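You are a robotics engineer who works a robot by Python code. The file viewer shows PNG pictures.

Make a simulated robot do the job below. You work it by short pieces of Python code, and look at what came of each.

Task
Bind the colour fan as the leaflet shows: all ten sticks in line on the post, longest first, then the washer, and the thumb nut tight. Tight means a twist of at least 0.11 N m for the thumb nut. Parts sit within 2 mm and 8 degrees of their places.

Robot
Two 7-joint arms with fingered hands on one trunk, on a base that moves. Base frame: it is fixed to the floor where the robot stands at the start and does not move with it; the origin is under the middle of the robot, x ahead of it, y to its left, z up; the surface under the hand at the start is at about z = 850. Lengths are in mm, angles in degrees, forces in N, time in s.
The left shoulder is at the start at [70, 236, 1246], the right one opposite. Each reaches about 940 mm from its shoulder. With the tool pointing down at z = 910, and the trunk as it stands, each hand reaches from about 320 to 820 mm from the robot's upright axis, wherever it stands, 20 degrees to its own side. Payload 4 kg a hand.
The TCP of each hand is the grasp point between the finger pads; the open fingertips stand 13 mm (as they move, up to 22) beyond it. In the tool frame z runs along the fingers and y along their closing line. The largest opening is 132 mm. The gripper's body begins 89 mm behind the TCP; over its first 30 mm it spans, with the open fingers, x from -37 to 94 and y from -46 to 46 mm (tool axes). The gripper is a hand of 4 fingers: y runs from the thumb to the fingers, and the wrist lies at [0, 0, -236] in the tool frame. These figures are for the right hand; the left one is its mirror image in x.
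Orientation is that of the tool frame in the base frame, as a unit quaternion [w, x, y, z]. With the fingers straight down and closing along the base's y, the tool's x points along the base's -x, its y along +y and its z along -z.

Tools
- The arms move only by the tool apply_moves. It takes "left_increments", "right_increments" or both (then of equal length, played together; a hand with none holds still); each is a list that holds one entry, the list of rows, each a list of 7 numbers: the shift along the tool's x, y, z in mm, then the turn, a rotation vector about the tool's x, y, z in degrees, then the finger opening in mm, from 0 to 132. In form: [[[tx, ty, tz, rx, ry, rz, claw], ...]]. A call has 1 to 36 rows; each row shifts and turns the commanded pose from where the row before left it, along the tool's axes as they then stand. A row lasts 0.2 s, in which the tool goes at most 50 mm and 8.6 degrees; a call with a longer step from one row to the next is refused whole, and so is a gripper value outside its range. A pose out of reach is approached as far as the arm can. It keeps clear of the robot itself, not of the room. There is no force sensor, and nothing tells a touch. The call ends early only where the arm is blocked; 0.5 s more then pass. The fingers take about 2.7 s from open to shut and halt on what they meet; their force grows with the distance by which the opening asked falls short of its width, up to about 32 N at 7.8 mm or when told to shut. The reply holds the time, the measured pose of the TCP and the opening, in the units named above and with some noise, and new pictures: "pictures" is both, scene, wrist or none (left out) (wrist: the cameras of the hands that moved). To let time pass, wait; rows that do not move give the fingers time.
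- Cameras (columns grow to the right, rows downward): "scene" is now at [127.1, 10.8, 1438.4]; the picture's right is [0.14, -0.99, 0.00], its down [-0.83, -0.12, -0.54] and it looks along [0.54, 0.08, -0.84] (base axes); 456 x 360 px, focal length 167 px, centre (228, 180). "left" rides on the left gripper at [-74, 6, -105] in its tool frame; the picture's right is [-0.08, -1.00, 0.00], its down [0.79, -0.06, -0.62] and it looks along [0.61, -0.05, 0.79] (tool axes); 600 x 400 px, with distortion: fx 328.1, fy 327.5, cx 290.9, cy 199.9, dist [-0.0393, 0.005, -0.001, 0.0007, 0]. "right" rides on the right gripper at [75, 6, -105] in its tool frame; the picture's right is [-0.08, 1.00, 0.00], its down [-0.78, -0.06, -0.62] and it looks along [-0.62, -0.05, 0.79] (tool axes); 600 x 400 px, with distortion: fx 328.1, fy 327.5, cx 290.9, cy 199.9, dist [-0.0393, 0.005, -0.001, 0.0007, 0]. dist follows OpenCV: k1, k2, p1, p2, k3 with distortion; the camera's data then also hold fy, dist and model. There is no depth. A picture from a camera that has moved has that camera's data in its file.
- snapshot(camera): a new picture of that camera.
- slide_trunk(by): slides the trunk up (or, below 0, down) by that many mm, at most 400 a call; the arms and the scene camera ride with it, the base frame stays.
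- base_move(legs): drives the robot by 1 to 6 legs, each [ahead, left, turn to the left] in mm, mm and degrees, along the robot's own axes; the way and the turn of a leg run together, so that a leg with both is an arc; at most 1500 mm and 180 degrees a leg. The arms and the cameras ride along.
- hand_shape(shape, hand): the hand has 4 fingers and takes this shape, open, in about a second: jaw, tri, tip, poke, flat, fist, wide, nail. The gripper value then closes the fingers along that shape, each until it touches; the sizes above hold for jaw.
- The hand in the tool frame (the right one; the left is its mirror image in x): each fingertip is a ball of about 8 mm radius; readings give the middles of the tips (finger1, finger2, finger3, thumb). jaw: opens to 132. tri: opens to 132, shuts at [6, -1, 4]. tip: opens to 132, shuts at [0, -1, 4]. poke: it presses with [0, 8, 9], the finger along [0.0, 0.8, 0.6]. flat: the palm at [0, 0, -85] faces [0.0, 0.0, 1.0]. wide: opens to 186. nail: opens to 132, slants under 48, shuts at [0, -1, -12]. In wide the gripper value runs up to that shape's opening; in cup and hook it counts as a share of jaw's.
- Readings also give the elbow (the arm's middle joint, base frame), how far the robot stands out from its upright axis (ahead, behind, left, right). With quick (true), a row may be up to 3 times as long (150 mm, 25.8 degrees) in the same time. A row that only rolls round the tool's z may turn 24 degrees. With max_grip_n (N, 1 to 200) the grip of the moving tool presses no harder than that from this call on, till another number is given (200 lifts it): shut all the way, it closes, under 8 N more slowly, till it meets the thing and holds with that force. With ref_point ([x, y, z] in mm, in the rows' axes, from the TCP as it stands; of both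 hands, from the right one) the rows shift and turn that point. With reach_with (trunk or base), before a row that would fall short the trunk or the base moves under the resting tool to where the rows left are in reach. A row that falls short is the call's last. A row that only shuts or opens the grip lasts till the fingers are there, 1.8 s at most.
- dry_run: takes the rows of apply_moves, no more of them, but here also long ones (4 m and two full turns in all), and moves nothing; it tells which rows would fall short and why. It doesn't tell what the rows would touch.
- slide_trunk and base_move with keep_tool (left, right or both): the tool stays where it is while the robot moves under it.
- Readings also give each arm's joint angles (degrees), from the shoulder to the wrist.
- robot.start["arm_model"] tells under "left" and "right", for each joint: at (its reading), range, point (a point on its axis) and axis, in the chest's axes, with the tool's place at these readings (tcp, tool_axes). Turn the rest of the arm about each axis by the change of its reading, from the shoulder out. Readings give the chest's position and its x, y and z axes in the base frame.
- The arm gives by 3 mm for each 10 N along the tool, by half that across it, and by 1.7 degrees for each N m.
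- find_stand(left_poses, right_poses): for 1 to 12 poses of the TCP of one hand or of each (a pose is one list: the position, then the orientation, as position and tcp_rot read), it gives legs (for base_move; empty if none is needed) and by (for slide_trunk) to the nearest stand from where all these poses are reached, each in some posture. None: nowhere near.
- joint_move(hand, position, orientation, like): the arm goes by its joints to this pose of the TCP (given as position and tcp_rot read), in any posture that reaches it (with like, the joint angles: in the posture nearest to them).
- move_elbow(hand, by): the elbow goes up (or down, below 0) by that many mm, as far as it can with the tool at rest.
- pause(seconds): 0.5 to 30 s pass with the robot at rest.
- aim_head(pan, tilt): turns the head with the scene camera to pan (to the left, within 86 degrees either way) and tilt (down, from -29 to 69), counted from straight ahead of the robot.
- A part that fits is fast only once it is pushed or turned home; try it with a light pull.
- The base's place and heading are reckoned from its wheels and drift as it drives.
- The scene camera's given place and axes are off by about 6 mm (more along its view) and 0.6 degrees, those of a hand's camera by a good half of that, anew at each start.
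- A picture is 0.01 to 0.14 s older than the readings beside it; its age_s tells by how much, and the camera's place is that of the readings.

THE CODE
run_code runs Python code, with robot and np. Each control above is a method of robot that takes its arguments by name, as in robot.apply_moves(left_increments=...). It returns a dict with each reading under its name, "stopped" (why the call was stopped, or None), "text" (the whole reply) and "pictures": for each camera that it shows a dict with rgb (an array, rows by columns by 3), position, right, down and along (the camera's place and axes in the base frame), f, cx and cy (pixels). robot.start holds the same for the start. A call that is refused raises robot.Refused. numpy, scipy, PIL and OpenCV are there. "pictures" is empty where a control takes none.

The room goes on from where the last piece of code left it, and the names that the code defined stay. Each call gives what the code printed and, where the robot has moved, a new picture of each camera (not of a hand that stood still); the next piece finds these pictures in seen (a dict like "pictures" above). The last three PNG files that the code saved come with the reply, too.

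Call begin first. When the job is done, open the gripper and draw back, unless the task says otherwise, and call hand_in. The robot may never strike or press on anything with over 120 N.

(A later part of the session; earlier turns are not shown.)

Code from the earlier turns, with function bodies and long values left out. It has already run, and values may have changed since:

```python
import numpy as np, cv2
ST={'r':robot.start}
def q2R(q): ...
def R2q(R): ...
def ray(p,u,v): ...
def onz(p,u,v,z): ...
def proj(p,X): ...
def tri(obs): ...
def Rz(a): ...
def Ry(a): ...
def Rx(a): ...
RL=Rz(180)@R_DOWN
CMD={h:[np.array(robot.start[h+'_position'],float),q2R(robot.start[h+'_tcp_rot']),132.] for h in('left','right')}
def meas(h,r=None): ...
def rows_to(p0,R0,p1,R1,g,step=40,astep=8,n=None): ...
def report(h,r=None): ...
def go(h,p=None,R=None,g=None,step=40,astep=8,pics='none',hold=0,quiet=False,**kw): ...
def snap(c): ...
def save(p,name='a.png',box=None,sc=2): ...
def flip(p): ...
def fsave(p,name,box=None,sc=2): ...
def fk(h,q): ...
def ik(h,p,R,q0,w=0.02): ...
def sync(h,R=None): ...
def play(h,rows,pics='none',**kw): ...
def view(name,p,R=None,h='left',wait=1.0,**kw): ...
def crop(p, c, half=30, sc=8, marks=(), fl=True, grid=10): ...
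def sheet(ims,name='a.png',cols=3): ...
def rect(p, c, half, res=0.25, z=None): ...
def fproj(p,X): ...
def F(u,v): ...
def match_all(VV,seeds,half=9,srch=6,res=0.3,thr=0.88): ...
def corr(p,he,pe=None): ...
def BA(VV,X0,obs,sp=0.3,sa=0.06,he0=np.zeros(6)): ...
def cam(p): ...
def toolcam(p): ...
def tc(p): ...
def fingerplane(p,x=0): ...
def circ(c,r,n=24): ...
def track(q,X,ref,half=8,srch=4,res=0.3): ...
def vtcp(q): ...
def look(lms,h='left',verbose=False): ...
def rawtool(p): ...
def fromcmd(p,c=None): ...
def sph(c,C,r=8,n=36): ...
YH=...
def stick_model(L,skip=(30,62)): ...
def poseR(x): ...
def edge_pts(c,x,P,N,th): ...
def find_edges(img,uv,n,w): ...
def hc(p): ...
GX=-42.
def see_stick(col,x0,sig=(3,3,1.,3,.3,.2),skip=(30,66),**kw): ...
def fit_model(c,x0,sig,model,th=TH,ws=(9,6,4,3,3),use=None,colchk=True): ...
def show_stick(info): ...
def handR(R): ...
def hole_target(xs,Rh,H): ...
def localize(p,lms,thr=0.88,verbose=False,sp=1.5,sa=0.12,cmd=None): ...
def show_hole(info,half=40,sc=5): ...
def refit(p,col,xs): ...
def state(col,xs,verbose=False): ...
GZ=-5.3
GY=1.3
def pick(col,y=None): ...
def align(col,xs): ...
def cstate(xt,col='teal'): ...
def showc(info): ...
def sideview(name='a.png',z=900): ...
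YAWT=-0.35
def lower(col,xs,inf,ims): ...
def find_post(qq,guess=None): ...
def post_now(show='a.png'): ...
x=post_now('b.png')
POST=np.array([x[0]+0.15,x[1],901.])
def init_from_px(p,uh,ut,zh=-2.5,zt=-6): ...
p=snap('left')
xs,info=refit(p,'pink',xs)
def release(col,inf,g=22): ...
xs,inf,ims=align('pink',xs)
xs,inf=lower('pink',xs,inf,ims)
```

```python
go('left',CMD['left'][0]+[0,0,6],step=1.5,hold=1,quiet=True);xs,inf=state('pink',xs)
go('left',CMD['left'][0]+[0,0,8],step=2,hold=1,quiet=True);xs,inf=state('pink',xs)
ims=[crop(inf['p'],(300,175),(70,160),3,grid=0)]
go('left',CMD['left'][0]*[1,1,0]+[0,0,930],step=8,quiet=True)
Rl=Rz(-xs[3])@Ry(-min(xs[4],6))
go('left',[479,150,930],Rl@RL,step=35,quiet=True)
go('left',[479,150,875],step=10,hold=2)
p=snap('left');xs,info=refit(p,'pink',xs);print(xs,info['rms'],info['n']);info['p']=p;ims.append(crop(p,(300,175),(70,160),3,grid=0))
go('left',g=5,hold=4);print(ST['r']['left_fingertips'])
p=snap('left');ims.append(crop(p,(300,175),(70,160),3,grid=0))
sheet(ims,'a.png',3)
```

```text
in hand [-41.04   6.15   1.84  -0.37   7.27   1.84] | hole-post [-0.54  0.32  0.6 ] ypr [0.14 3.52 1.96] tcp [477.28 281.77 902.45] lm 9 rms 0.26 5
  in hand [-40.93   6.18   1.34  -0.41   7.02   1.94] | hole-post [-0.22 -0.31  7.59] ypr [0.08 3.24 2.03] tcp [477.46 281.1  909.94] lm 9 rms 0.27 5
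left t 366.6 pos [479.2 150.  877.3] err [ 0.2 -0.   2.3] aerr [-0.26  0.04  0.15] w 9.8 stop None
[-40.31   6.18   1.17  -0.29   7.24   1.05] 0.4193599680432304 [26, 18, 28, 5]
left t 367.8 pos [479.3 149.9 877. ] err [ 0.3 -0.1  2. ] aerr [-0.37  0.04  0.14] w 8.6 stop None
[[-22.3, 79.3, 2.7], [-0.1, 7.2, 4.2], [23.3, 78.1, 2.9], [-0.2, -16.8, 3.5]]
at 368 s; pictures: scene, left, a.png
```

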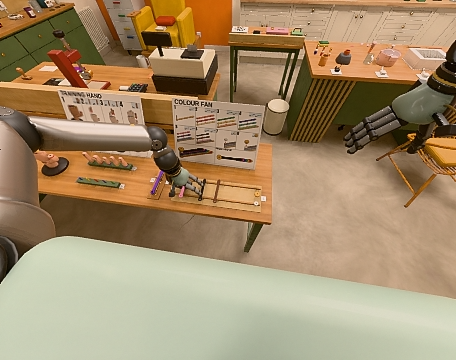

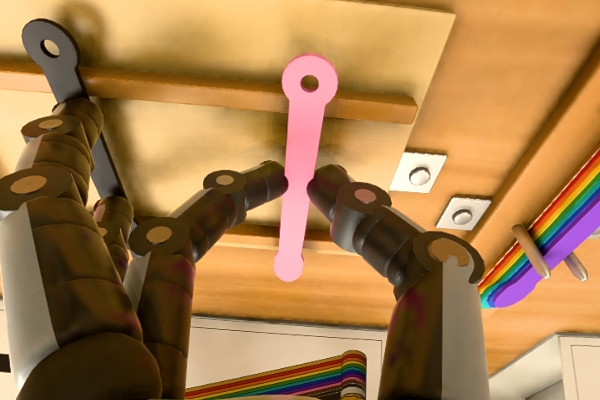

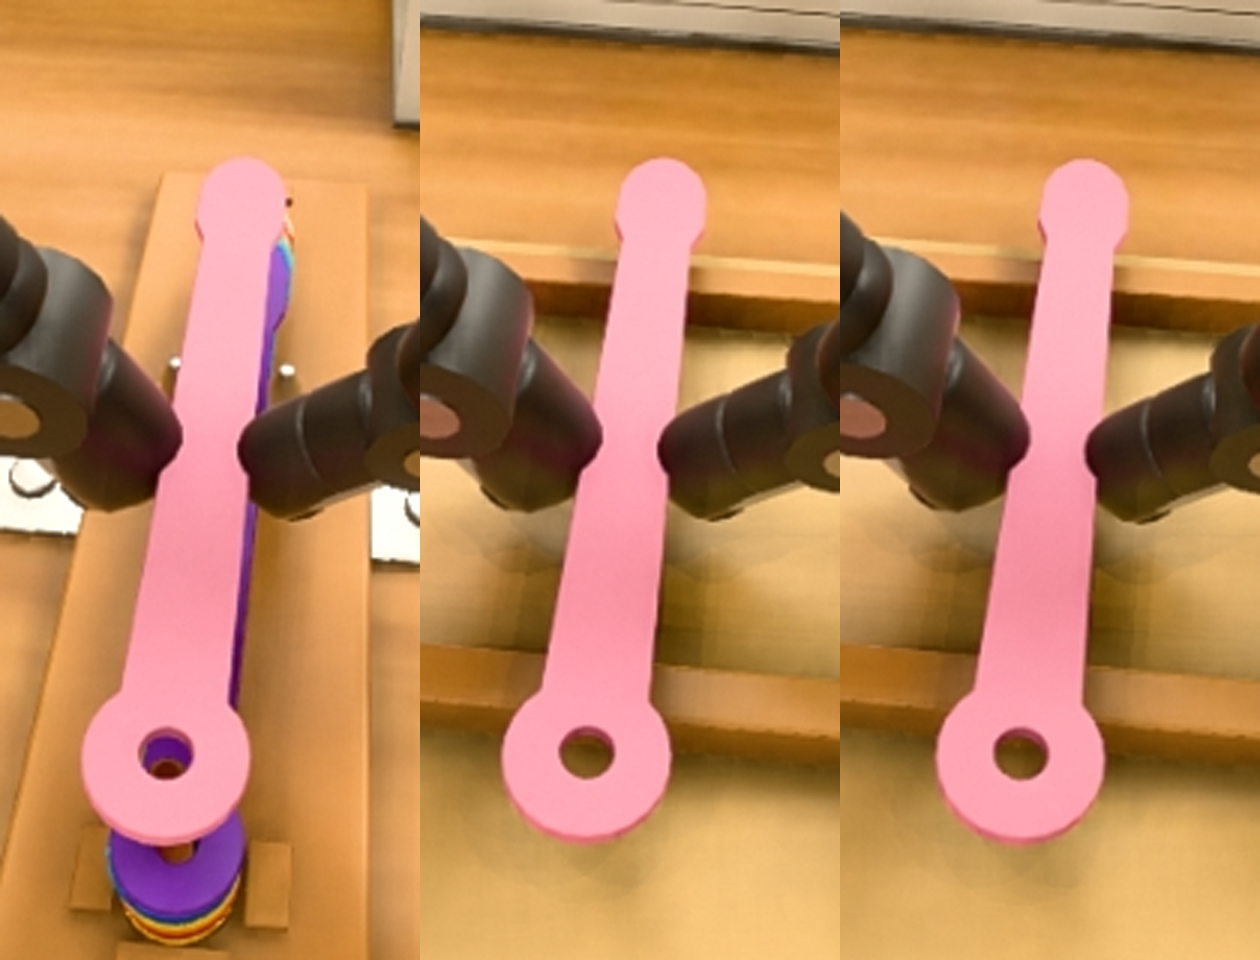

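```python
go('left',CMD['left'][0]+[0,0,10],step=5,quiet=True)
go('left',[487,174,885],step=15,quiet=True)
go('left',[487,174,872],step=4,hold=2)
ims=[flip(snap('left'))]
go('left',g=30,hold=2,quiet=True);ims.append(flip(snap('left')))
go('left',[487,174,930],step=12,quiet=True)
go('left',[470,130,935],RL,g=18,hold=2)
p=snap('left');ims.append(flip(p));c=cam(p)
sheet(ims,'a.png',2)
```

```text
left t 371.6 pos [486.7 175.  873.4] err [-0.3  1.   1.4] aerr [ 0.08 -0.07  0.28] w 8.6 stop None
left t 376.3 pos [470.5 129.5 936.5] err [ 0.5 -0.5  1.5] aerr [0.23 0.23 0.23] w 17.1 stop None
at 376 s; pictures: scene, left, a.png
```

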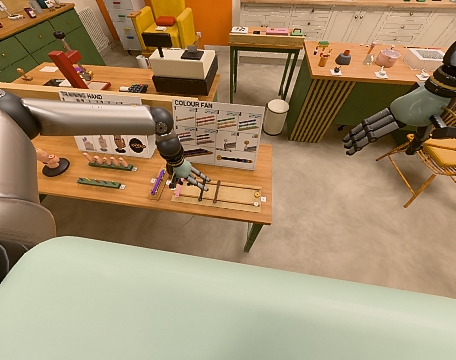

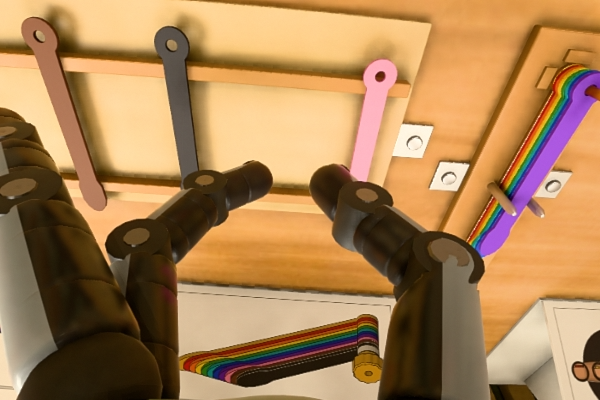

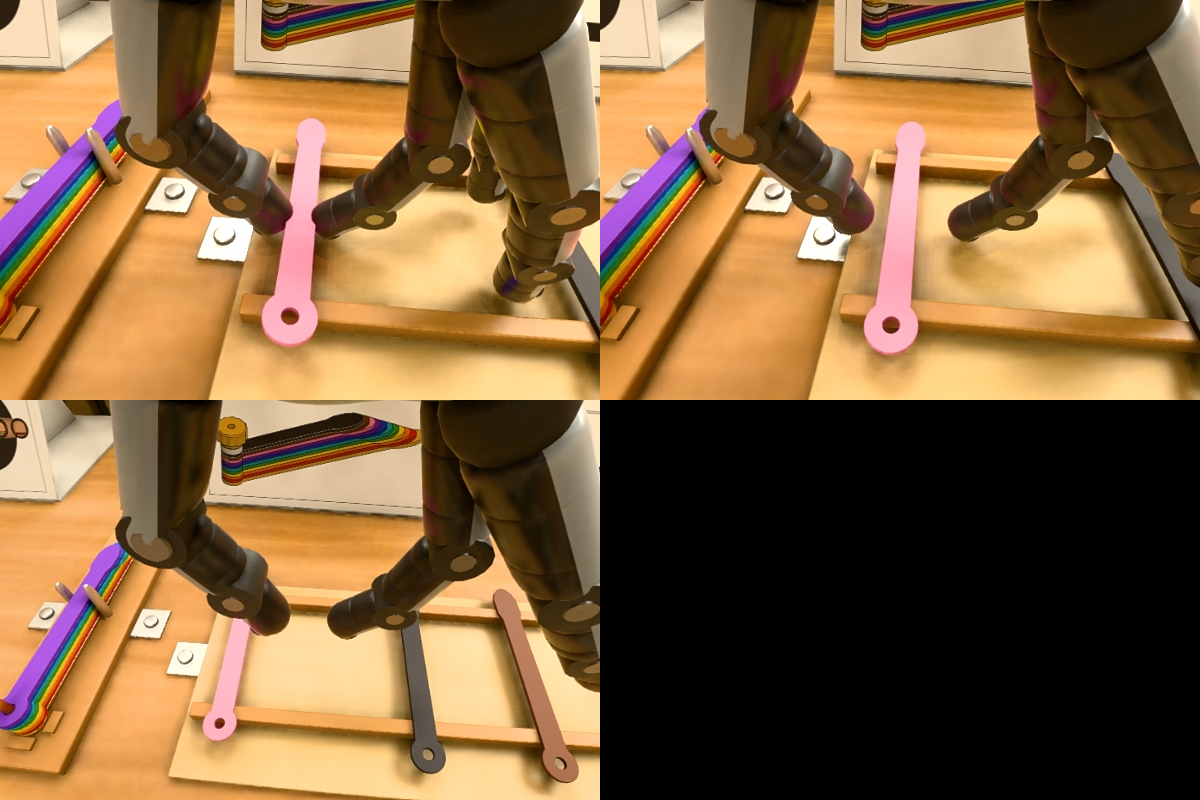

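```python
Hp=onz(c,380.5,76,865.8);print(Hp)
def held_fit(p,col,x):
    best=None
    for dy in(0,3,-3,6,-6):
        x0=x.copy();x0[1]+=dy
        xs,i3=refit(p,col,x0);sc=i3['rms']+0.02*(26-i3['n'][0])
        if best is None or sc<best[0]: best=(sc,xs,i3)
        if sc<0.5: break
    return best[1:]
def pick(col,y=None,xh=437,grip=10):
    y=YH[col] if y is None else y
    go('left',[xh+42,y-1.3,930],RL,g=18,quiet=True)
    go('left',[xh+42,y-1.3,890],RL,step=20,hold=2,quiet=True)
    x=np.array([-42,1.3,-24.2,0,0,0.])
    x,i0=see_stick(col,x,sig=(3,3,1,3,.3,.2),skip=(40,90))
    assert i0['rms']<0.7 and i0['n'][0]>12,'bad fit'
    d=np.array([x[0]-GX,x[1]-GY,-11]);go('left',CMD['left'][0]+d,step=6,hold=2,quiet=True);x[:3]-=d
    x,i1=see_stick(col,x,sig=(3,3,1,3,.3,.2),skip=(34,78))
    assert i1['rms']<0.7 and abs(x[1]-GY)<2.5 and abs(x[3])<4,'bad fit'
    ym=lambda x:x[1]-x[0]*np.tan(np.radians(x[3]))
    d=np.array([0.6*(x[0]-GX),0.8*(ym(x)-GY),x[2]-GZ]);go('left',CMD['left'][0]+d,step=4,hold=2,quiet=True);x[:3]-=d
    x,i2=see_stick(col,x,sig=(3,3,1,3,.3,.2))
    if abs(x[2]-GZ)>0.9 or abs(ym(x)-GY)>1.0:
        d=np.array([0,ym(x)-GY,x[2]-GZ]);go('left',CMD['left'][0]+d,step=4,hold=2,quiet=True);x[:3]-=d
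        x,i2=see_stick(col,x,sig=(3,3,1,3,.3,.2))
    assert abs(x[2]-GZ)<1.6 and abs(ym(x)-GY)<1.6,'off'
    print('  grasp at',CMD['left'][0])
    rows=[[0,0,0,0,0,0,0]]*3+[[0,0,-4,0,0,0,0],[0,0,-8,0,0,0,0],[0,0,-12,0,0,0,0],[0,0,-16,0,0,0,0],[0,0,-20,0,0,0,0]]+[[0,0,0,0,0,0,0]]
    play('left',rows,max_grip_n=grip);report('left')
    x0=x.copy();x0[2]+=1.5;x0[4]=1.5
    p=snap('left');xs,i3=held_fit(p,col,x0);i3['p']=p;print('  held',xs,'rms %.2f'%i3['rms'],i3['n'])
    sheet([show_stick(i) for i in(i0,i2,i3)],'a.png',3)
    assert 6<ST['r']['left_gripper_width']<12 and i3['rms']<0.6
    return xs
def align(col,xs,p0=-4):
    Rl=Rz(YAWT-xs[3])@Ry(np.clip(p0-xs[4],-8,4))
    tgt=hole_target(xs,Rl,POST+[-0.5,0.9,8.5])
    go('left',[tgt[0],tgt[1],930],Rl@RL,step=35,quiet=True)
    go('left',tgt,step=7,hold=2,quiet=True)
    xs,inf=state(col,xs);ims=[show_hole(inf,40,4)]
    for it in range(6):
        e=POST+[-0.1,0.1,3.9]-inf['H']
        if np.linalg.norm(e[:2])<0.45 and abs(e[2])<1.0: break
        assert np.abs(e).max()<7 and len(inf['q']['used'])>=5
        go('left',CMD['left'][0]+e*[0.8,0.8,1],step=3,hold=2,quiet=True)
        xs,inf=state(col,xs)
    ims.append(show_hole(inf,40,4))
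    assert np.linalg.norm((POST-inf['H'])[:2])<0.8
    return xs,inf,ims
x=post_now(None);POST=np.array([x[0]+0.15,x[1],901.])
xs=pick('pink',Hp[1],Hp[0],grip=13)
xs,inf,ims=align('pink',xs)
xs,inf=lower('pink',xs,inf,ims)
```

```text
[443.47 178.39 865.8 ]
  lm [3, 5, 6, 7, 11] pe [-0.85 -0.82  0.51 -0.01  0.   -0.01] res [0.2 0.7 0.1 0.1 0. ]
post [436.53 287.19 900.2 ] 0.06123302131772281 [-0.0, 0, 0, 0]
   pink [-40.09   1.71 -28.5    0.99  -0.93  -0.01] rms 0.24 [26, 18, 20, 5]
   pink [-42.55   0.78 -16.29   1.01  -1.11  -0.01] rms 0.20 [26, 18, 22, 5]
   pink [-41.35   0.43  -5.76   1.    -0.97  -0.01] rms 0.26 [26, 18, 28, 5]
  grasp at [487.05 177.68 868.01]
left t 385.3 pos [487.1 177.1 929.2] err [ 0.05 -0.58  1.19] aerr [0.11 0.23 0.23] w 7.7 stop None
  held [-41.78   1.18  -4.62   0.08  -0.41   0.78] rms 0.36 [26, 18, 28, 5]
  in hand [-41.74   1.14  -4.51   0.02  -0.24   1.59] | hole-post [-0.49 -0.02  9.2 ] ypr [-0.26 -3.64  1.55] tcp [477.58 285.83 917.18] lm 9 rms 0.29 5
  in hand [-41.81   1.12  -4.33   0.04  -0.2    2.19] | hole-post [-0.59  0.44  3.76] ypr [-0.25 -3.64  2.21] tcp [477.56 286.3  911.58] lm 9 rms 0.26 5
  in hand [-41.81   1.11  -4.29   0.04  -0.19   2.67] | hole-post [-0.43  0.38  3.92] ypr [-0.25 -3.64  2.7 ] tcp [477.72 286.25 911.71] lm 9 rms 0.23 5
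  in hand [-41.83   1.11  -3.39   0.05   0.82   3.06] | hole-post [-0.23 -0.33 -0.23] ypr [-0.22 -2.55  3.08] tcp [478.   285.56 906.62] lm 9 rms 0.30 5
  in hand [-41.23   0.76   0.84   0.55   6.48   2.84] | hole-post [ 0.7  -0.18 -0.94] ypr [0.22 3.05 2.77] tcp [478.59 286.03 901.69] lm 9 rms 0.26 5
  in hand [-40.36   0.39   4.9    1.06  11.77   2.76] | hole-post [ 0.73 -0.12 -0.33] ypr [0.74 8.4  2.67] tcp [477.99 286.47 898.15] lm 9 rms 0.21 5
  in hand [-40.36   0.75   5.03   0.57  11.6    2.64] | hole-post [ 0.93 -0.56 -1.04] ypr [0.28 8.22 2.57] tcp [478.2  285.69 897.32] lm 9 rms 0.26 5
  in hand [-40.08   0.7    4.79   0.66  11.61   2.44] | hole-post [ 0.91 -0.58 -1.17] ypr [0.36 8.17 2.35] tcp [477.88 285.72 897.46] lm 9 rms 0.27 5
  in hand [-40.     0.62   4.94   0.76  11.92   2.43] | hole-post [ 0.85 -0.58 -1.06] ypr [0.44 8.55 2.34] tcp [477.75 285.77 897.36] lm 9 rms 0.23 5
  tail gap 1.4619327184967688 head gap 18.936610647451403
at 395 s; pictures: scene, left, a.png, b.png
```

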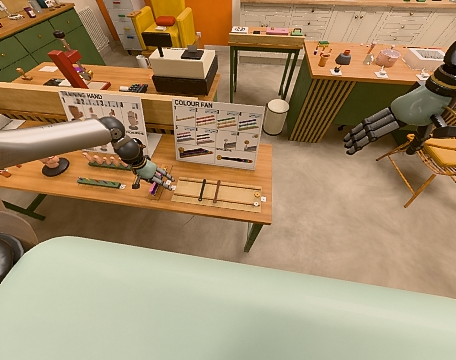

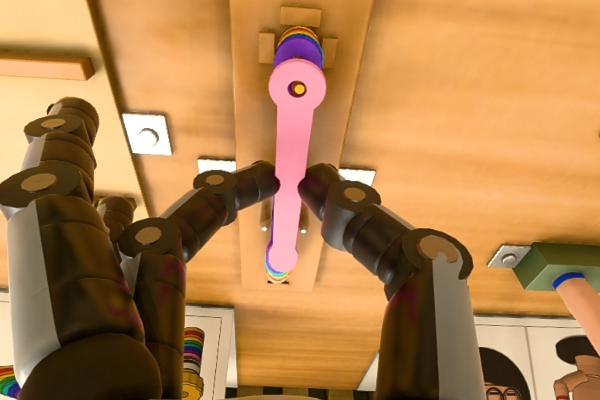

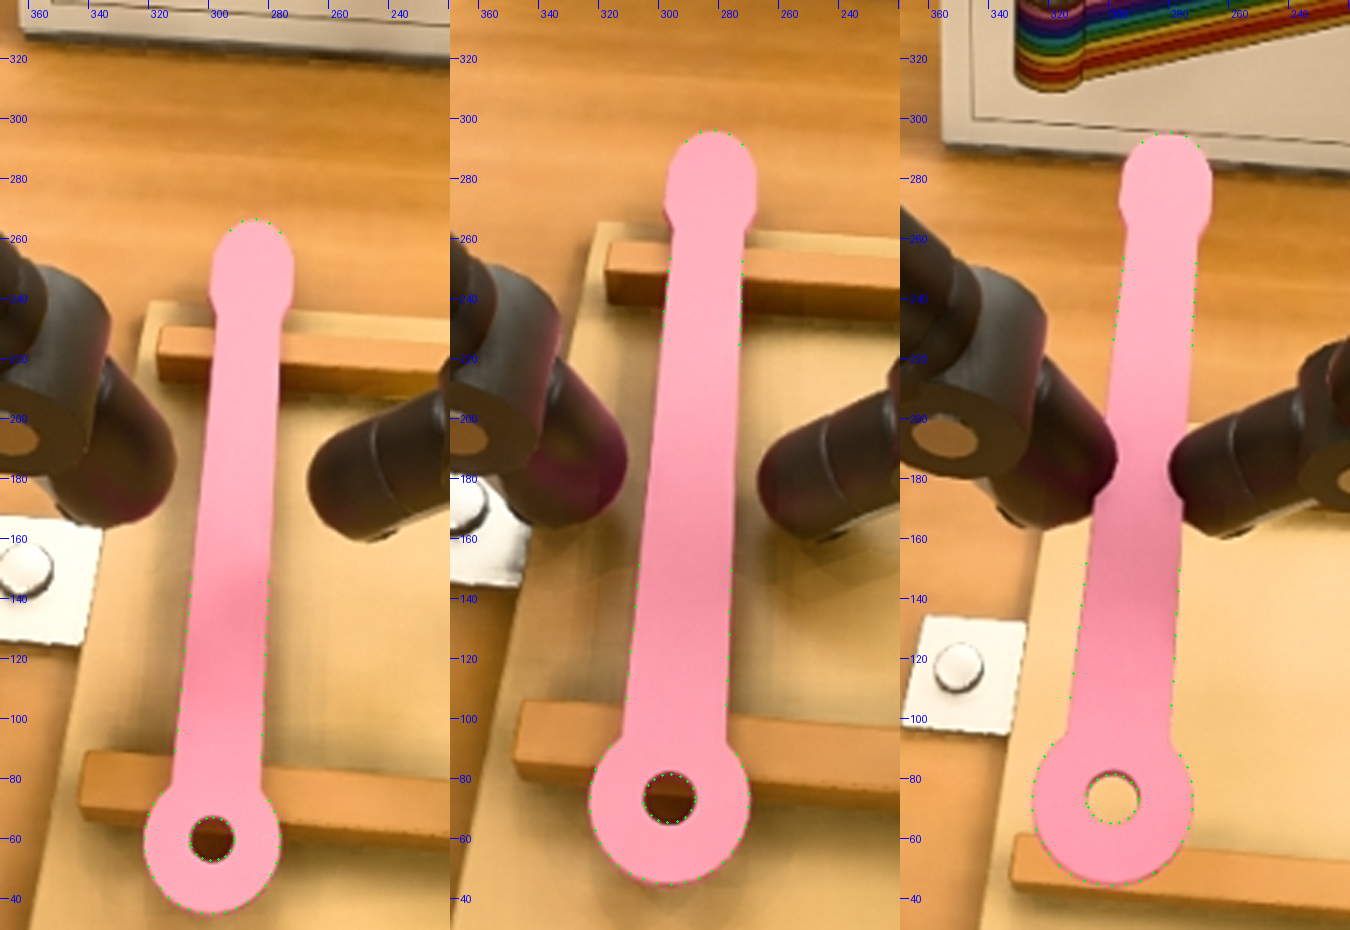

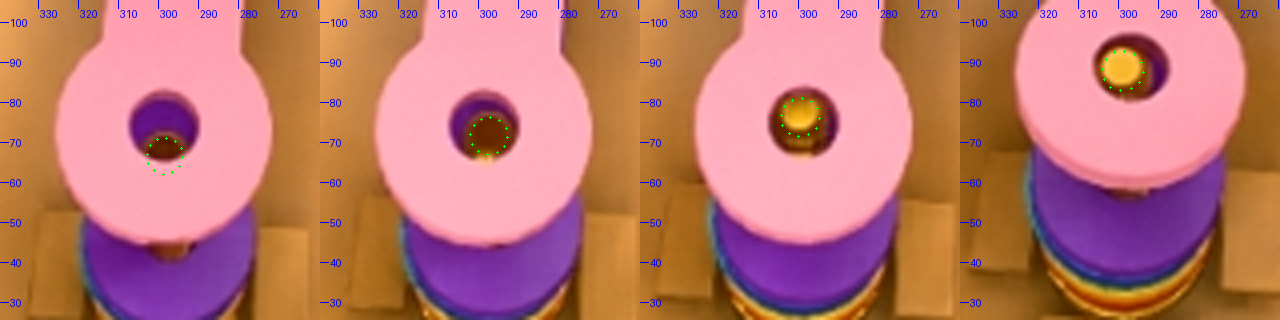

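```python
ims=[]
for d in([0,0,4],[0,0.4,3],[0,0.5,0],[0,0,-3]):
    go('left',CMD['left'][0]+d,step=2,hold=2,quiet=True);xs,inf=state('pink',xs);ims.append(crop(inf['q'],(298,78),25,6,[fproj(inf['q'],circ(POST,1.6,12))]))
sheet(ims,'a.png',4)
```

```text
in hand [-40.74   0.9    1.92   0.36   7.7    2.2 ] | hole-post [-0.18 -0.72 -0.97] ypr [0.08 4.27 2.18] tcp [477.28 285.37 900.55] lm 9 rms 0.28 5
  in hand [-41.24   0.75  -0.88   0.52   3.91   2.78] | hole-post [-0.44 -0.44 -0.87] ypr [0.23 0.52 2.71] tcp [477.35 285.8  903.45] lm 9 rms 0.32 5
  in hand [-41.19  -0.02  -1.42   1.5    3.56   3.04] | hole-post [ 0.03 -0.07 -1.51] ypr [1.21 0.09 2.9 ] tcp [477.74 286.94 903.41] lm 9 rms 0.25 5
  in hand [-40.54   0.1    1.84   1.63   7.65   1.66] | hole-post [-0.51  0.11 -1.19] ypr [1.35 4.25 1.56] tcp [476.74 287.01 900.37] lm 9 rms 0.31 5
at 399 s; pictures: scene, left, a.png
```

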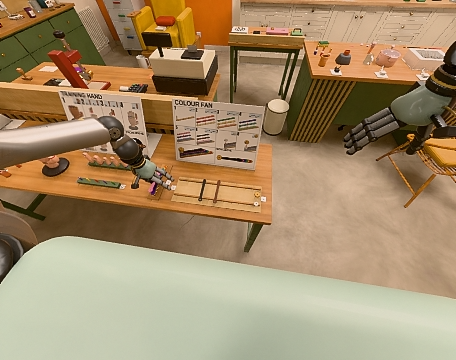

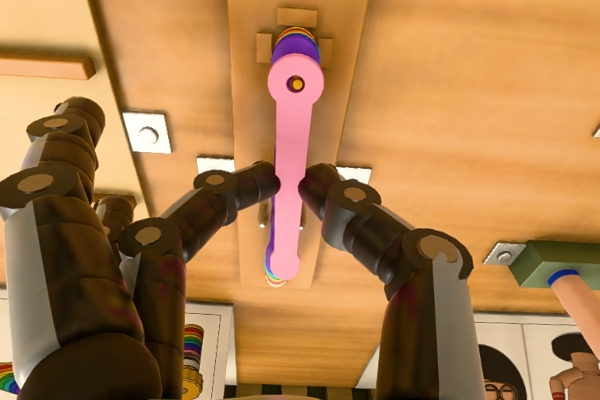

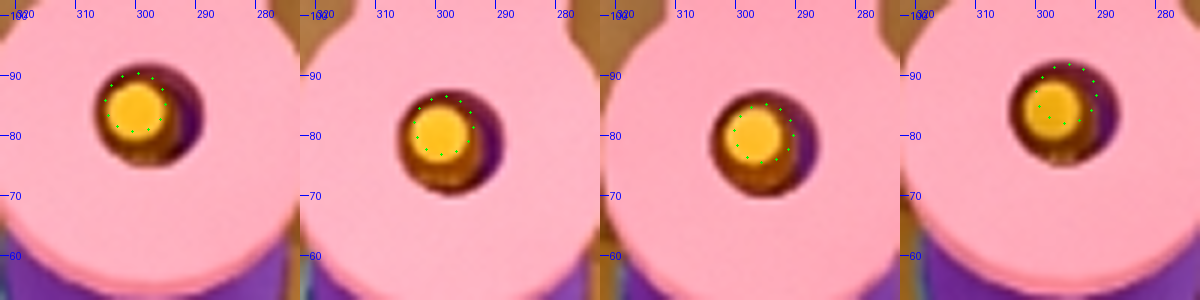

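```python
go('left',CMD['left'][0]+[0.6,-1.3,-1],step=1,hold=2,quiet=True);xs,inf=state('pink',xs)
go('left',CMD['left'][0]+[0,np.clip(-inf['e'][0]*0.5,-.8,.8),-np.clip(inf['t'][2]-897.8,0,2)],step=1,hold=2,quiet=True);xs,inf=state('pink',xs)
release('pink',inf)
```

```text
in hand [-40.35   0.54   2.56   1.1    8.69   1.13] | hole-post [ 0.39 -0.08 -1.5 ] ypr [0.75 5.28 0.98] tcp [477.5  286.34 899.36] lm 9 rms 0.28 5
  in hand [-40.28   0.88   4.06   0.75  10.44   1.77] | hole-post [ 0.4  -0.43 -0.85] ypr [0.45 7.1  1.71] tcp [477.53 285.68 898.44] lm 9 rms 0.21 5
at 404 s; pictures: scene, left, c.png
```

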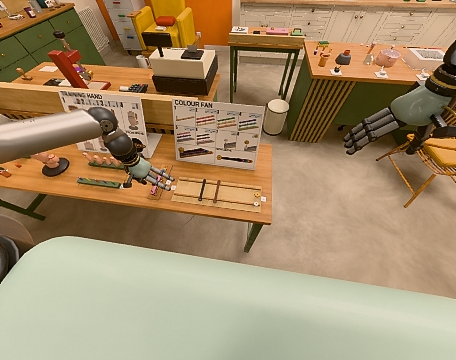

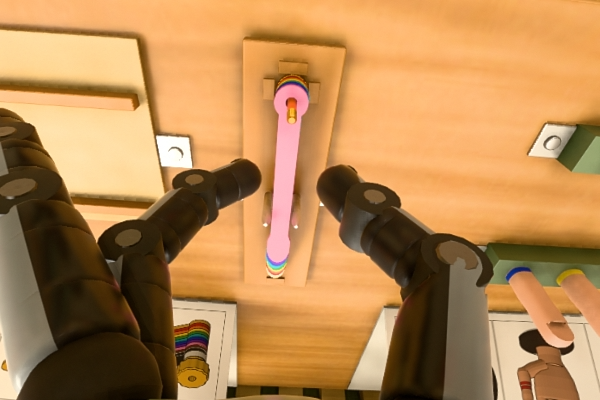

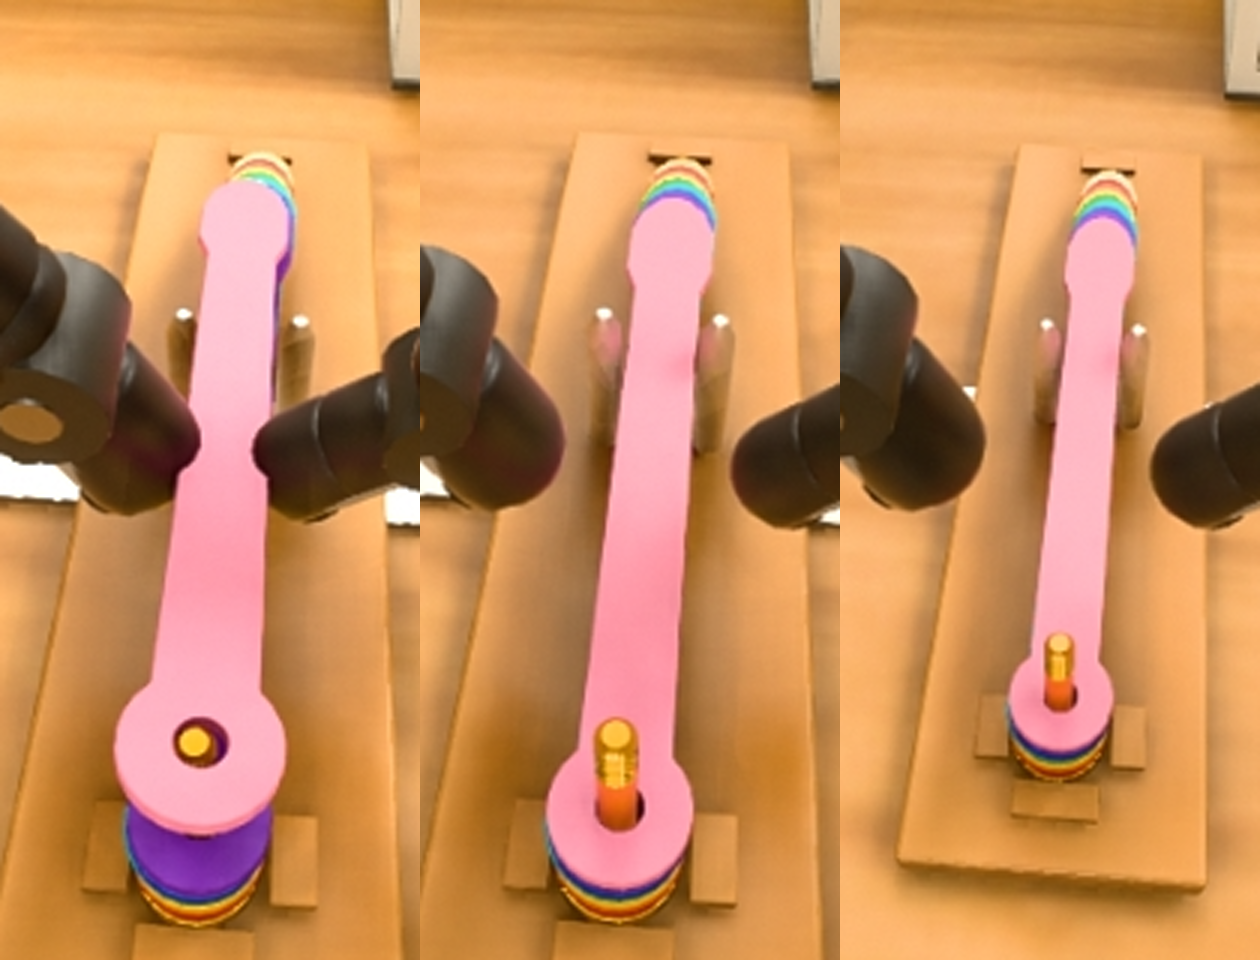

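```python
x=post_now(None);POST=np.array([x[0]+0.15,x[1]+0.25,901.]);YAWT=-0.5
xs=pick('brown',-2,grip=12)
xs,inf,ims=align('brown',xs)
xs,inf=lower('brown',xs,inf,ims)
```

```text
lm [3, 5, 6, 7, 11] pe [-0.5   0.27  0.12  0.01 -0.01  0.01] res [0.4 1.  0.1 0.4 0.1]
post [436.87 287.28 900.2 ] 0.19851741908064796 [0.11, 0, 0, 0]
   brown [-41.24   3.39 -24.76  -0.48  -0.03  -0.01] rms 0.41 [22, 18, 18, 5]
   brown [-41.95   0.52 -14.12  -0.47  -0.44  -0.  ] rms 0.53 [25, 18, 13, 5]
   brown [-42.95   1.2   -5.96  -0.55  -0.6    0.  ] rms 0.55 [24, 18, 18, 5]
  grasp at [479.79  -2.11 870.18]
left t 413.8 pos [480.6  -0.8 931.8] err [0.81 1.31 1.62] aerr [0.11 0.34 0.23] w 5.1 stop None
  held [-42.6    6.35 -13.85   0.62  -2.27 -25.61] rms 0.21 [25, 16, 25, 2]
Traceback (most recent call last):
  File "code61", line 3, in <module>
    xs=pick('brown',-2,grip=12)
  File "code58", line 34, in pick
    assert 6<ST['r']['left_gripper_width']<12 and i3['rms']<0.6
           ^^^^^^^^^^^^^^^^^^^^^^^^^^^^^^^^^^^^^^^^^^^^^^^^^^^^
AssertionError
at 414 s; pictures: scene, left, a.png
```

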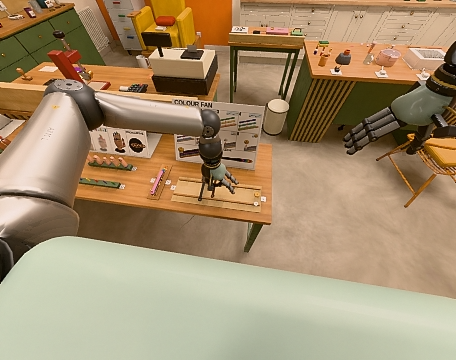

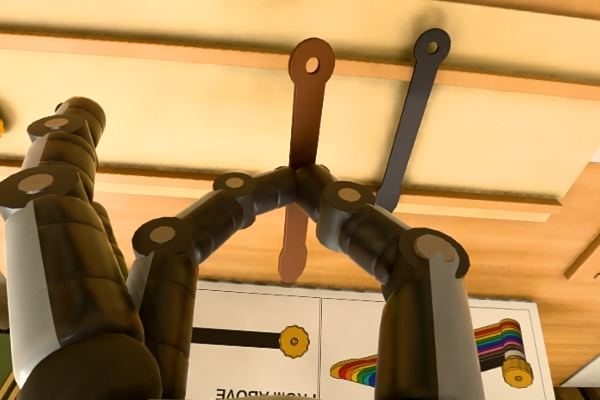

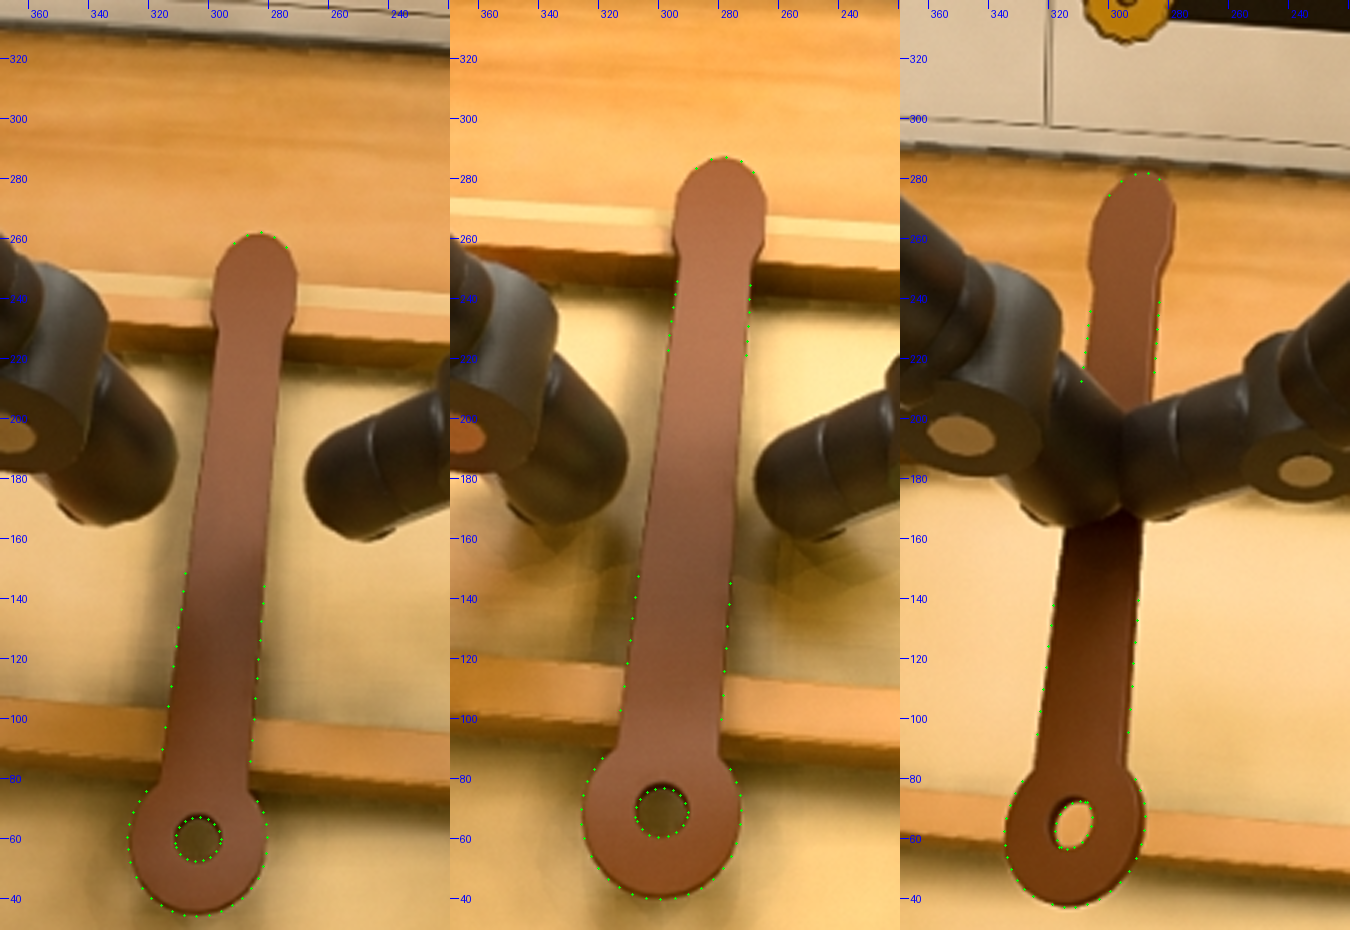

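```python
p0=CMD['left'][0].copy()
rows=[[0,0,dz,0,0,0,0] for dz in(2,4,6,7,7,7,6,4,3,2,1.5,0,0)]
play('left',rows);report('left')
ims=[flip(snap('left'))]
go('left',g=24,hold=2,quiet=True);ims.append(flip(snap('left')))
go('left',CMD['left'][0]*[1,1,0]+[0,0,900],step=8,hold=2,quiet=True);ims.append(flip(snap('left')))
sheet(ims,'a.png',2)
```

```text
left t 416.4 pos [478.5  -1.4 881.4] err [-1.29  0.71  0.72] aerr [0.11 0.34 0.23] w 5.1 stop None
at 419 s; pictures: scene, left, a.png
```

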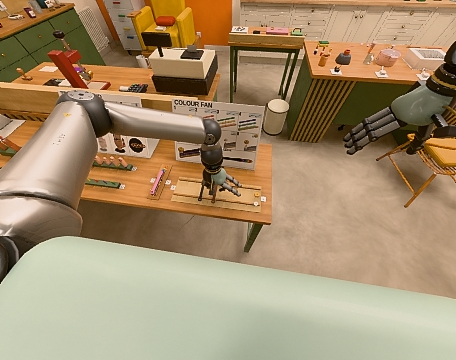

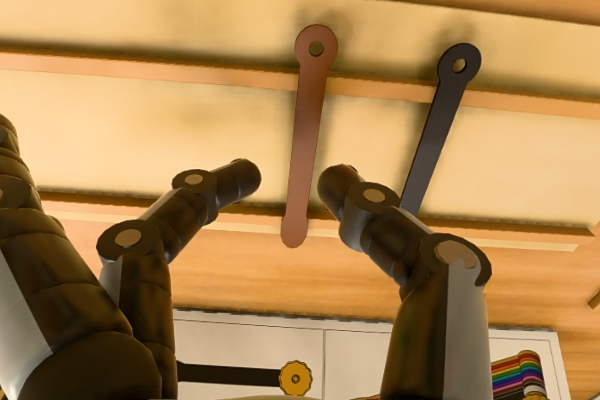

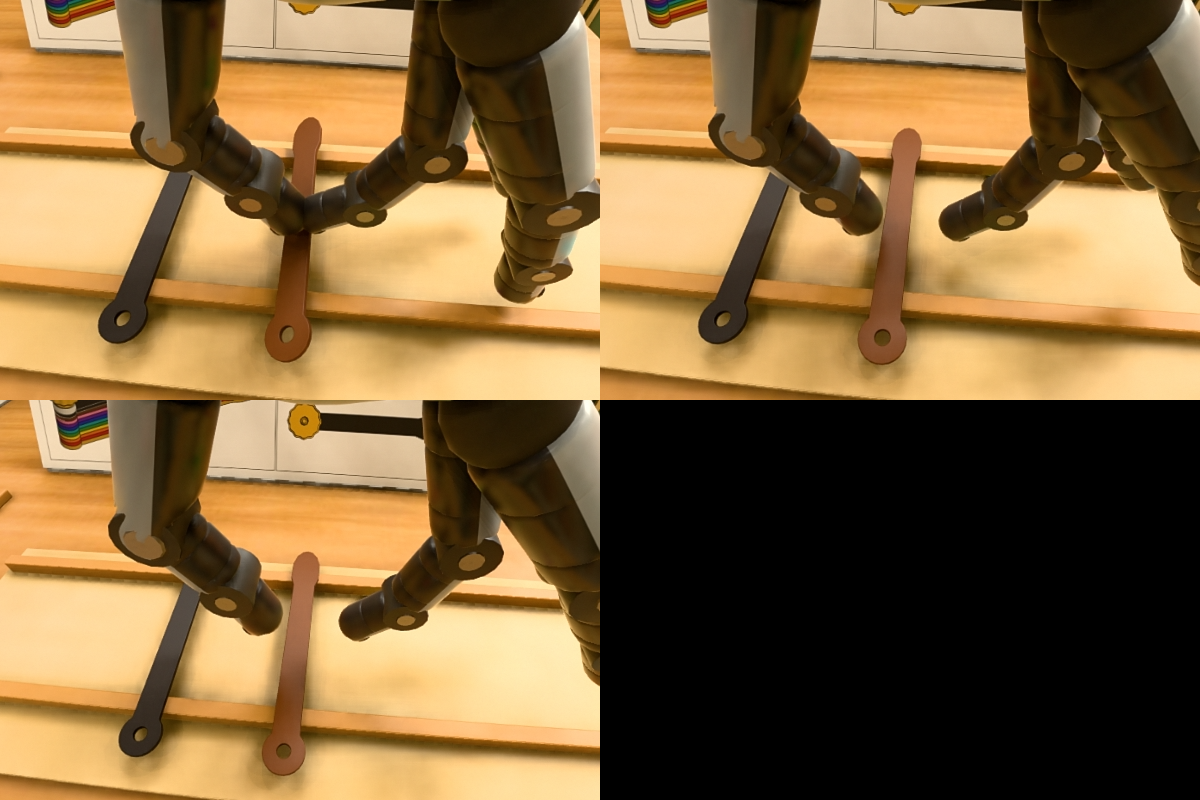

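```python
def pick(col,y=None,xh=437,grip=10,zmax=868.7):
    y=YH[col] if y is None else y
    go('left',[xh+42,y-1.3,max(CMD['left'][0][2],890) if abs(CMD['left'][0][1]-y)<15 else 930],RL,g=18,quiet=True)
    go('left',[xh+42,y-1.3,890],RL,step=20,hold=2,quiet=True)
    x=np.array([-42,1.3,-24.2,0,0,0.])
    x,i0=see_stick(col,x,sig=(3,3,1,3,.3,.2),skip=(40,80))
    assert i0['rms']<0.7 and i0['n'][0]>12,'bad fit'
    ym=lambda x:x[1]-x[0]*np.tan(np.radians(x[3]))
    d=np.array([x[0]-GX,ym(x)-GY,-11]);go('left',CMD['left'][0]+d,step=6,hold=2,quiet=True);x[:3]-=d
    x,i1=see_stick(col,x,sig=(3,3,1,3,.3,.2),skip=(34,72))
    assert i1['rms']<0.7 and abs(ym(x)-GY)<2.5 and abs(x[3])<4,'bad fit'
    d=np.array([0.6*(x[0]-GX),0.8*(ym(x)-GY),min(x[2]-GZ,zmax-CMD['left'][0][2])]);go('left',CMD['left'][0]+d,step=4,hold=2);x[:3]-=d
    x,i2=see_stick(col,x,sig=(3,3,1,3,.3,.2))
    if x[2]<GZ-0.5 or abs(ym(x)-GY)>1.0:
        d=np.array([0,ym(x)-GY,min(x[2]-GZ,0)]);go('left',CMD['left'][0]+d,step=4,hold=2);x[:3]-=d
        x,i2=see_stick(col,x,sig=(3,3,1,3,.3,.2))
    assert x[2]>GZ-1 and abs(ym(x)-GY)<1.8,'off'
    print('  grasp at',CMD['left'][0])
    rows=[[0,0,0,0,0,0,0]]*3+[[0,0,-3,0,0,0,0],[0,0,-5,0,0,0,0],[0,0,-6,0,0,0,0],[0,0,0,0,0,0,0]]
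    play('left',rows,max_grip_n=grip);report('left')
    x0=x.copy();x0[2]+=1.5;x0[4]=1.5
    p=snap('left');xs,i3=held_fit(p,col,x0);i3['p']=p;print('  held',xs,'rms %.2f'%i3['rms'],i3['n'])
    sheet([show_stick(i) for i in(i0,i2,i3)],'a.png',3)
    assert 6<ST['r']['left_gripper_width']<12 and i3['rms']<0.65 and abs(xs[5])<8
    go('left',CMD['left'][0]*[1,1,0]+[0,0,930],step=15,quiet=True)
    return xs
p=snap('left');Hp=onz(cam(p),316,49,865.8);print(Hp)
xs=pick('brown',Hp[1],Hp[0])
```

```text
[435.53   6.28 865.8 ]
   brown [-41.13   0.98 -24.27  -0.44  -0.05   0.01] rms 0.44 [24, 18, 23, 5]
   brown [-41.57   1.17 -14.12  -0.47  -0.3    0.01] rms 0.53 [25, 18, 18, 5]
left t 422.7 pos [479.2   4.4 869. ] err [0.55 0.43 0.3 ] aerr [0.11 0.34 0.11] w 19.1 stop None
   brown [-41.78   1.59  -4.47  -0.47  -0.52   0.  ] rms 0.55 [25, 18, 24, 5]
  grasp at [478.65   3.97 868.7 ]
left t 425.4 pos [479.5   5.  883.6] err [0.85 1.03 0.9 ] aerr [-0.    0.34  0.23] w 9.8 stop None
  held [-41.46   1.57  -5.37  -0.2   -0.5    0.86] rms 0.44 [25, 6, 24, 5]
at 427 s; pictures: scene, left, a.png
```

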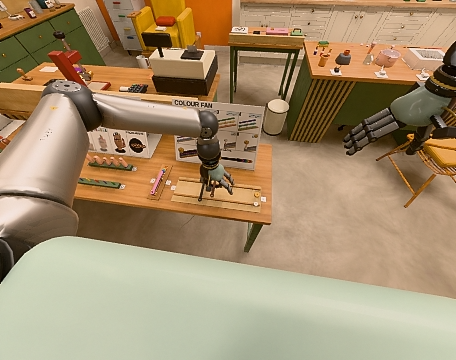

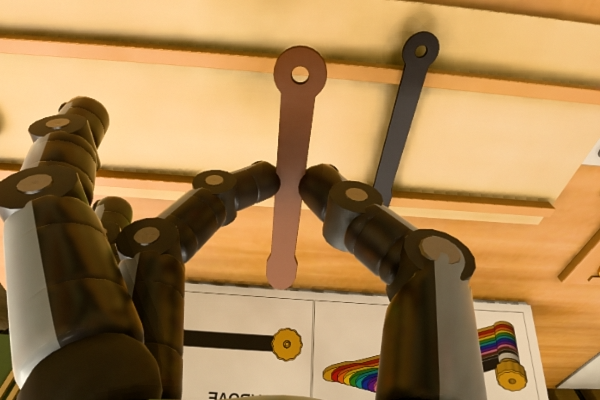

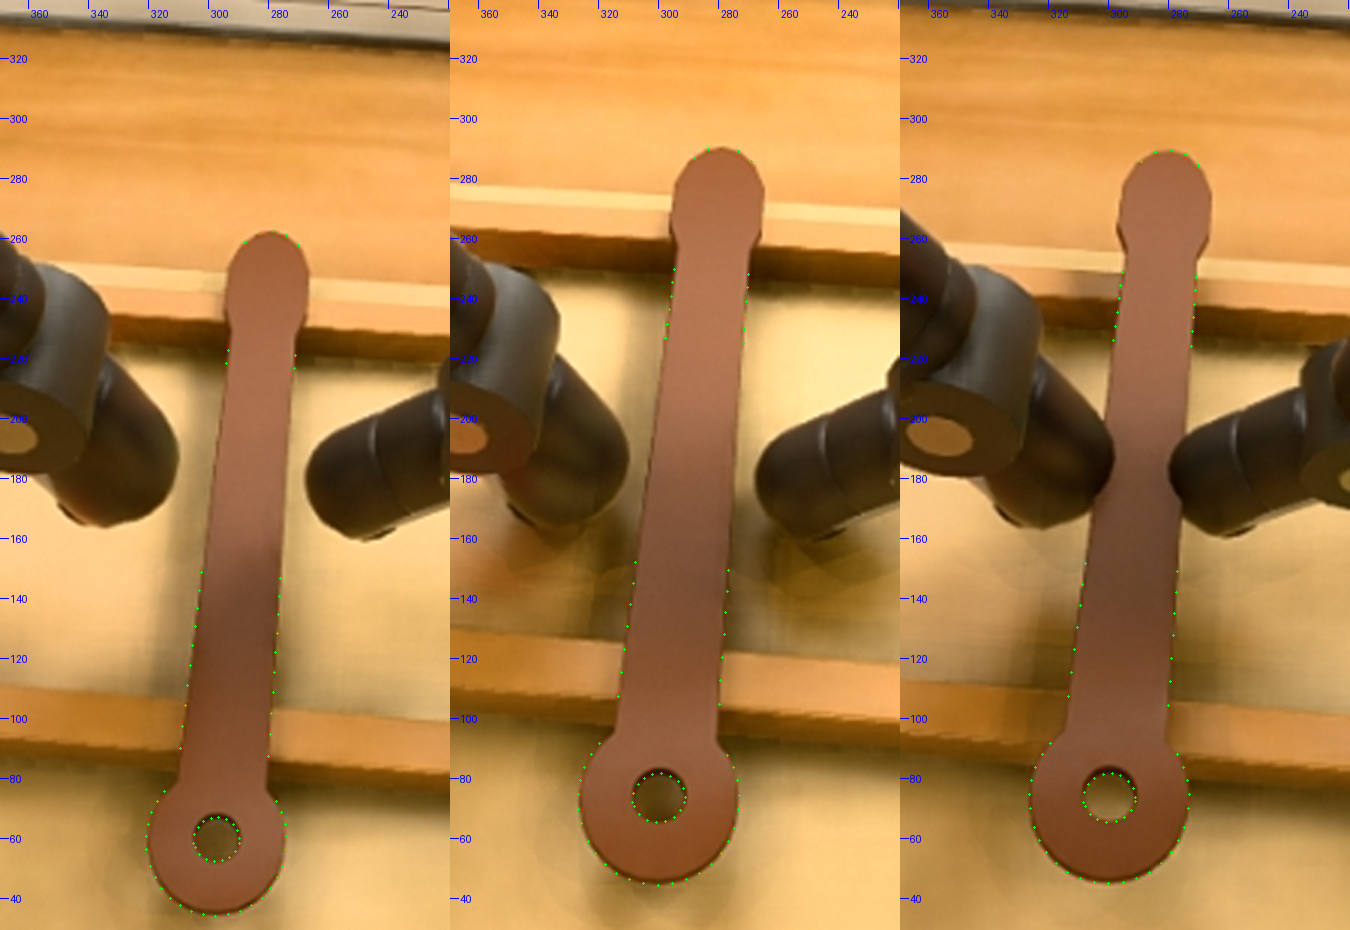

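```python
POST=np.array([436.8,287.45,901.])
xs,inf,ims=align('brown',xs)
xs,inf=lower('brown',xs,inf,ims)
```

```text
in hand [-41.67   1.54  -3.79  -0.14   0.34   1.53] | hole-post [-0.51  0.17 10.87] ypr [-0.12 -3.01  1.48] tcp [477.67 286.1  918.09] lm 8 rms 0.34 5
  in hand [-41.75   1.47  -3.15  -0.06   0.63   1.22] | hole-post [-0.57  0.06  3.43] ypr [ 0.01 -2.77  1.18] tcp [477.72 286.1  910.06] lm 9 rms 0.36 5
  in hand [-41.72   1.48  -3.37  -0.08   0.53   1.27] | hole-post [-0.6   0.27  4.34] ypr [-0.01 -2.85  1.21] tcp [477.66 286.29 911.17] lm 9 rms 0.36 5
  in hand [-41.76   1.46  -3.16  -0.06   0.65   1.78] | hole-post [-0.35 -0.49  3.65] ypr [-0.02 -2.73  1.72] tcp [477.96 285.54 910.27] lm 9 rms 0.36 5
  in hand [-41.88   1.44  -2.95  -0.06   0.68   2.  ] | hole-post [0.16 0.69 3.84] ypr [-0.03 -2.68  1.93] tcp [478.59 286.73 910.24] lm 9 rms 0.42 5
  in hand [-41.81   1.48  -3.21  -0.09   0.58   1.99] | hole-post [0.48 0.02 3.64] ypr [-0.08 -2.75  1.91] tcp [478.84 286.   910.27] lm 9 rms 0.45 5
  in hand [-41.75   1.49  -3.29  -0.09   0.57   1.93] | hole-post [-0.45 -0.17  4.25] ypr [-0.06 -2.8   1.88] tcp [477.84 285.82 910.99] lm 9 rms 0.36 5
  in hand [-41.81   1.21   1.74   0.31   5.55   0.61] | hole-post [-1.29 -0.08  2.93] ypr [0.29 2.26 0.47] tcp [477.35 286.15 904.6 ] lm 9 rms 0.56 5
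  in hand [-39.97   1.43   0.27   0.09   3.13   0.25] | hole-post [ 2.06 -0.56  0.55] ypr [ 0.1  -0.26  0.11] tcp [478.78 285.47 903.65] lm 9 rms 0.40 5
  in hand [-40.13   0.19   5.2    1.5    6.76   0.19] | hole-post [ 0.78 -0.72  3.42] ypr [1.55 3.46 0.05] tcp [477.94 286.58 901.54] lm 9 rms 0.53 5
Traceback (most recent call last):
  File "code64", line 4, in <module>
    xs,inf=lower('brown',xs,inf,ims)
           ~~~~~^^^^^^^^^^^^^^^^^^^^
  File "code47", line 16, in lower
    sheet(ims,'b.png',4);raise RuntimeError('not on the post')
                         ^^^^^^^^^^^^^^^^^^^^^^^^^^^^^^^^^^^^^
RuntimeError: not on the post
at 438 s; pictures: scene, left, b.png
```

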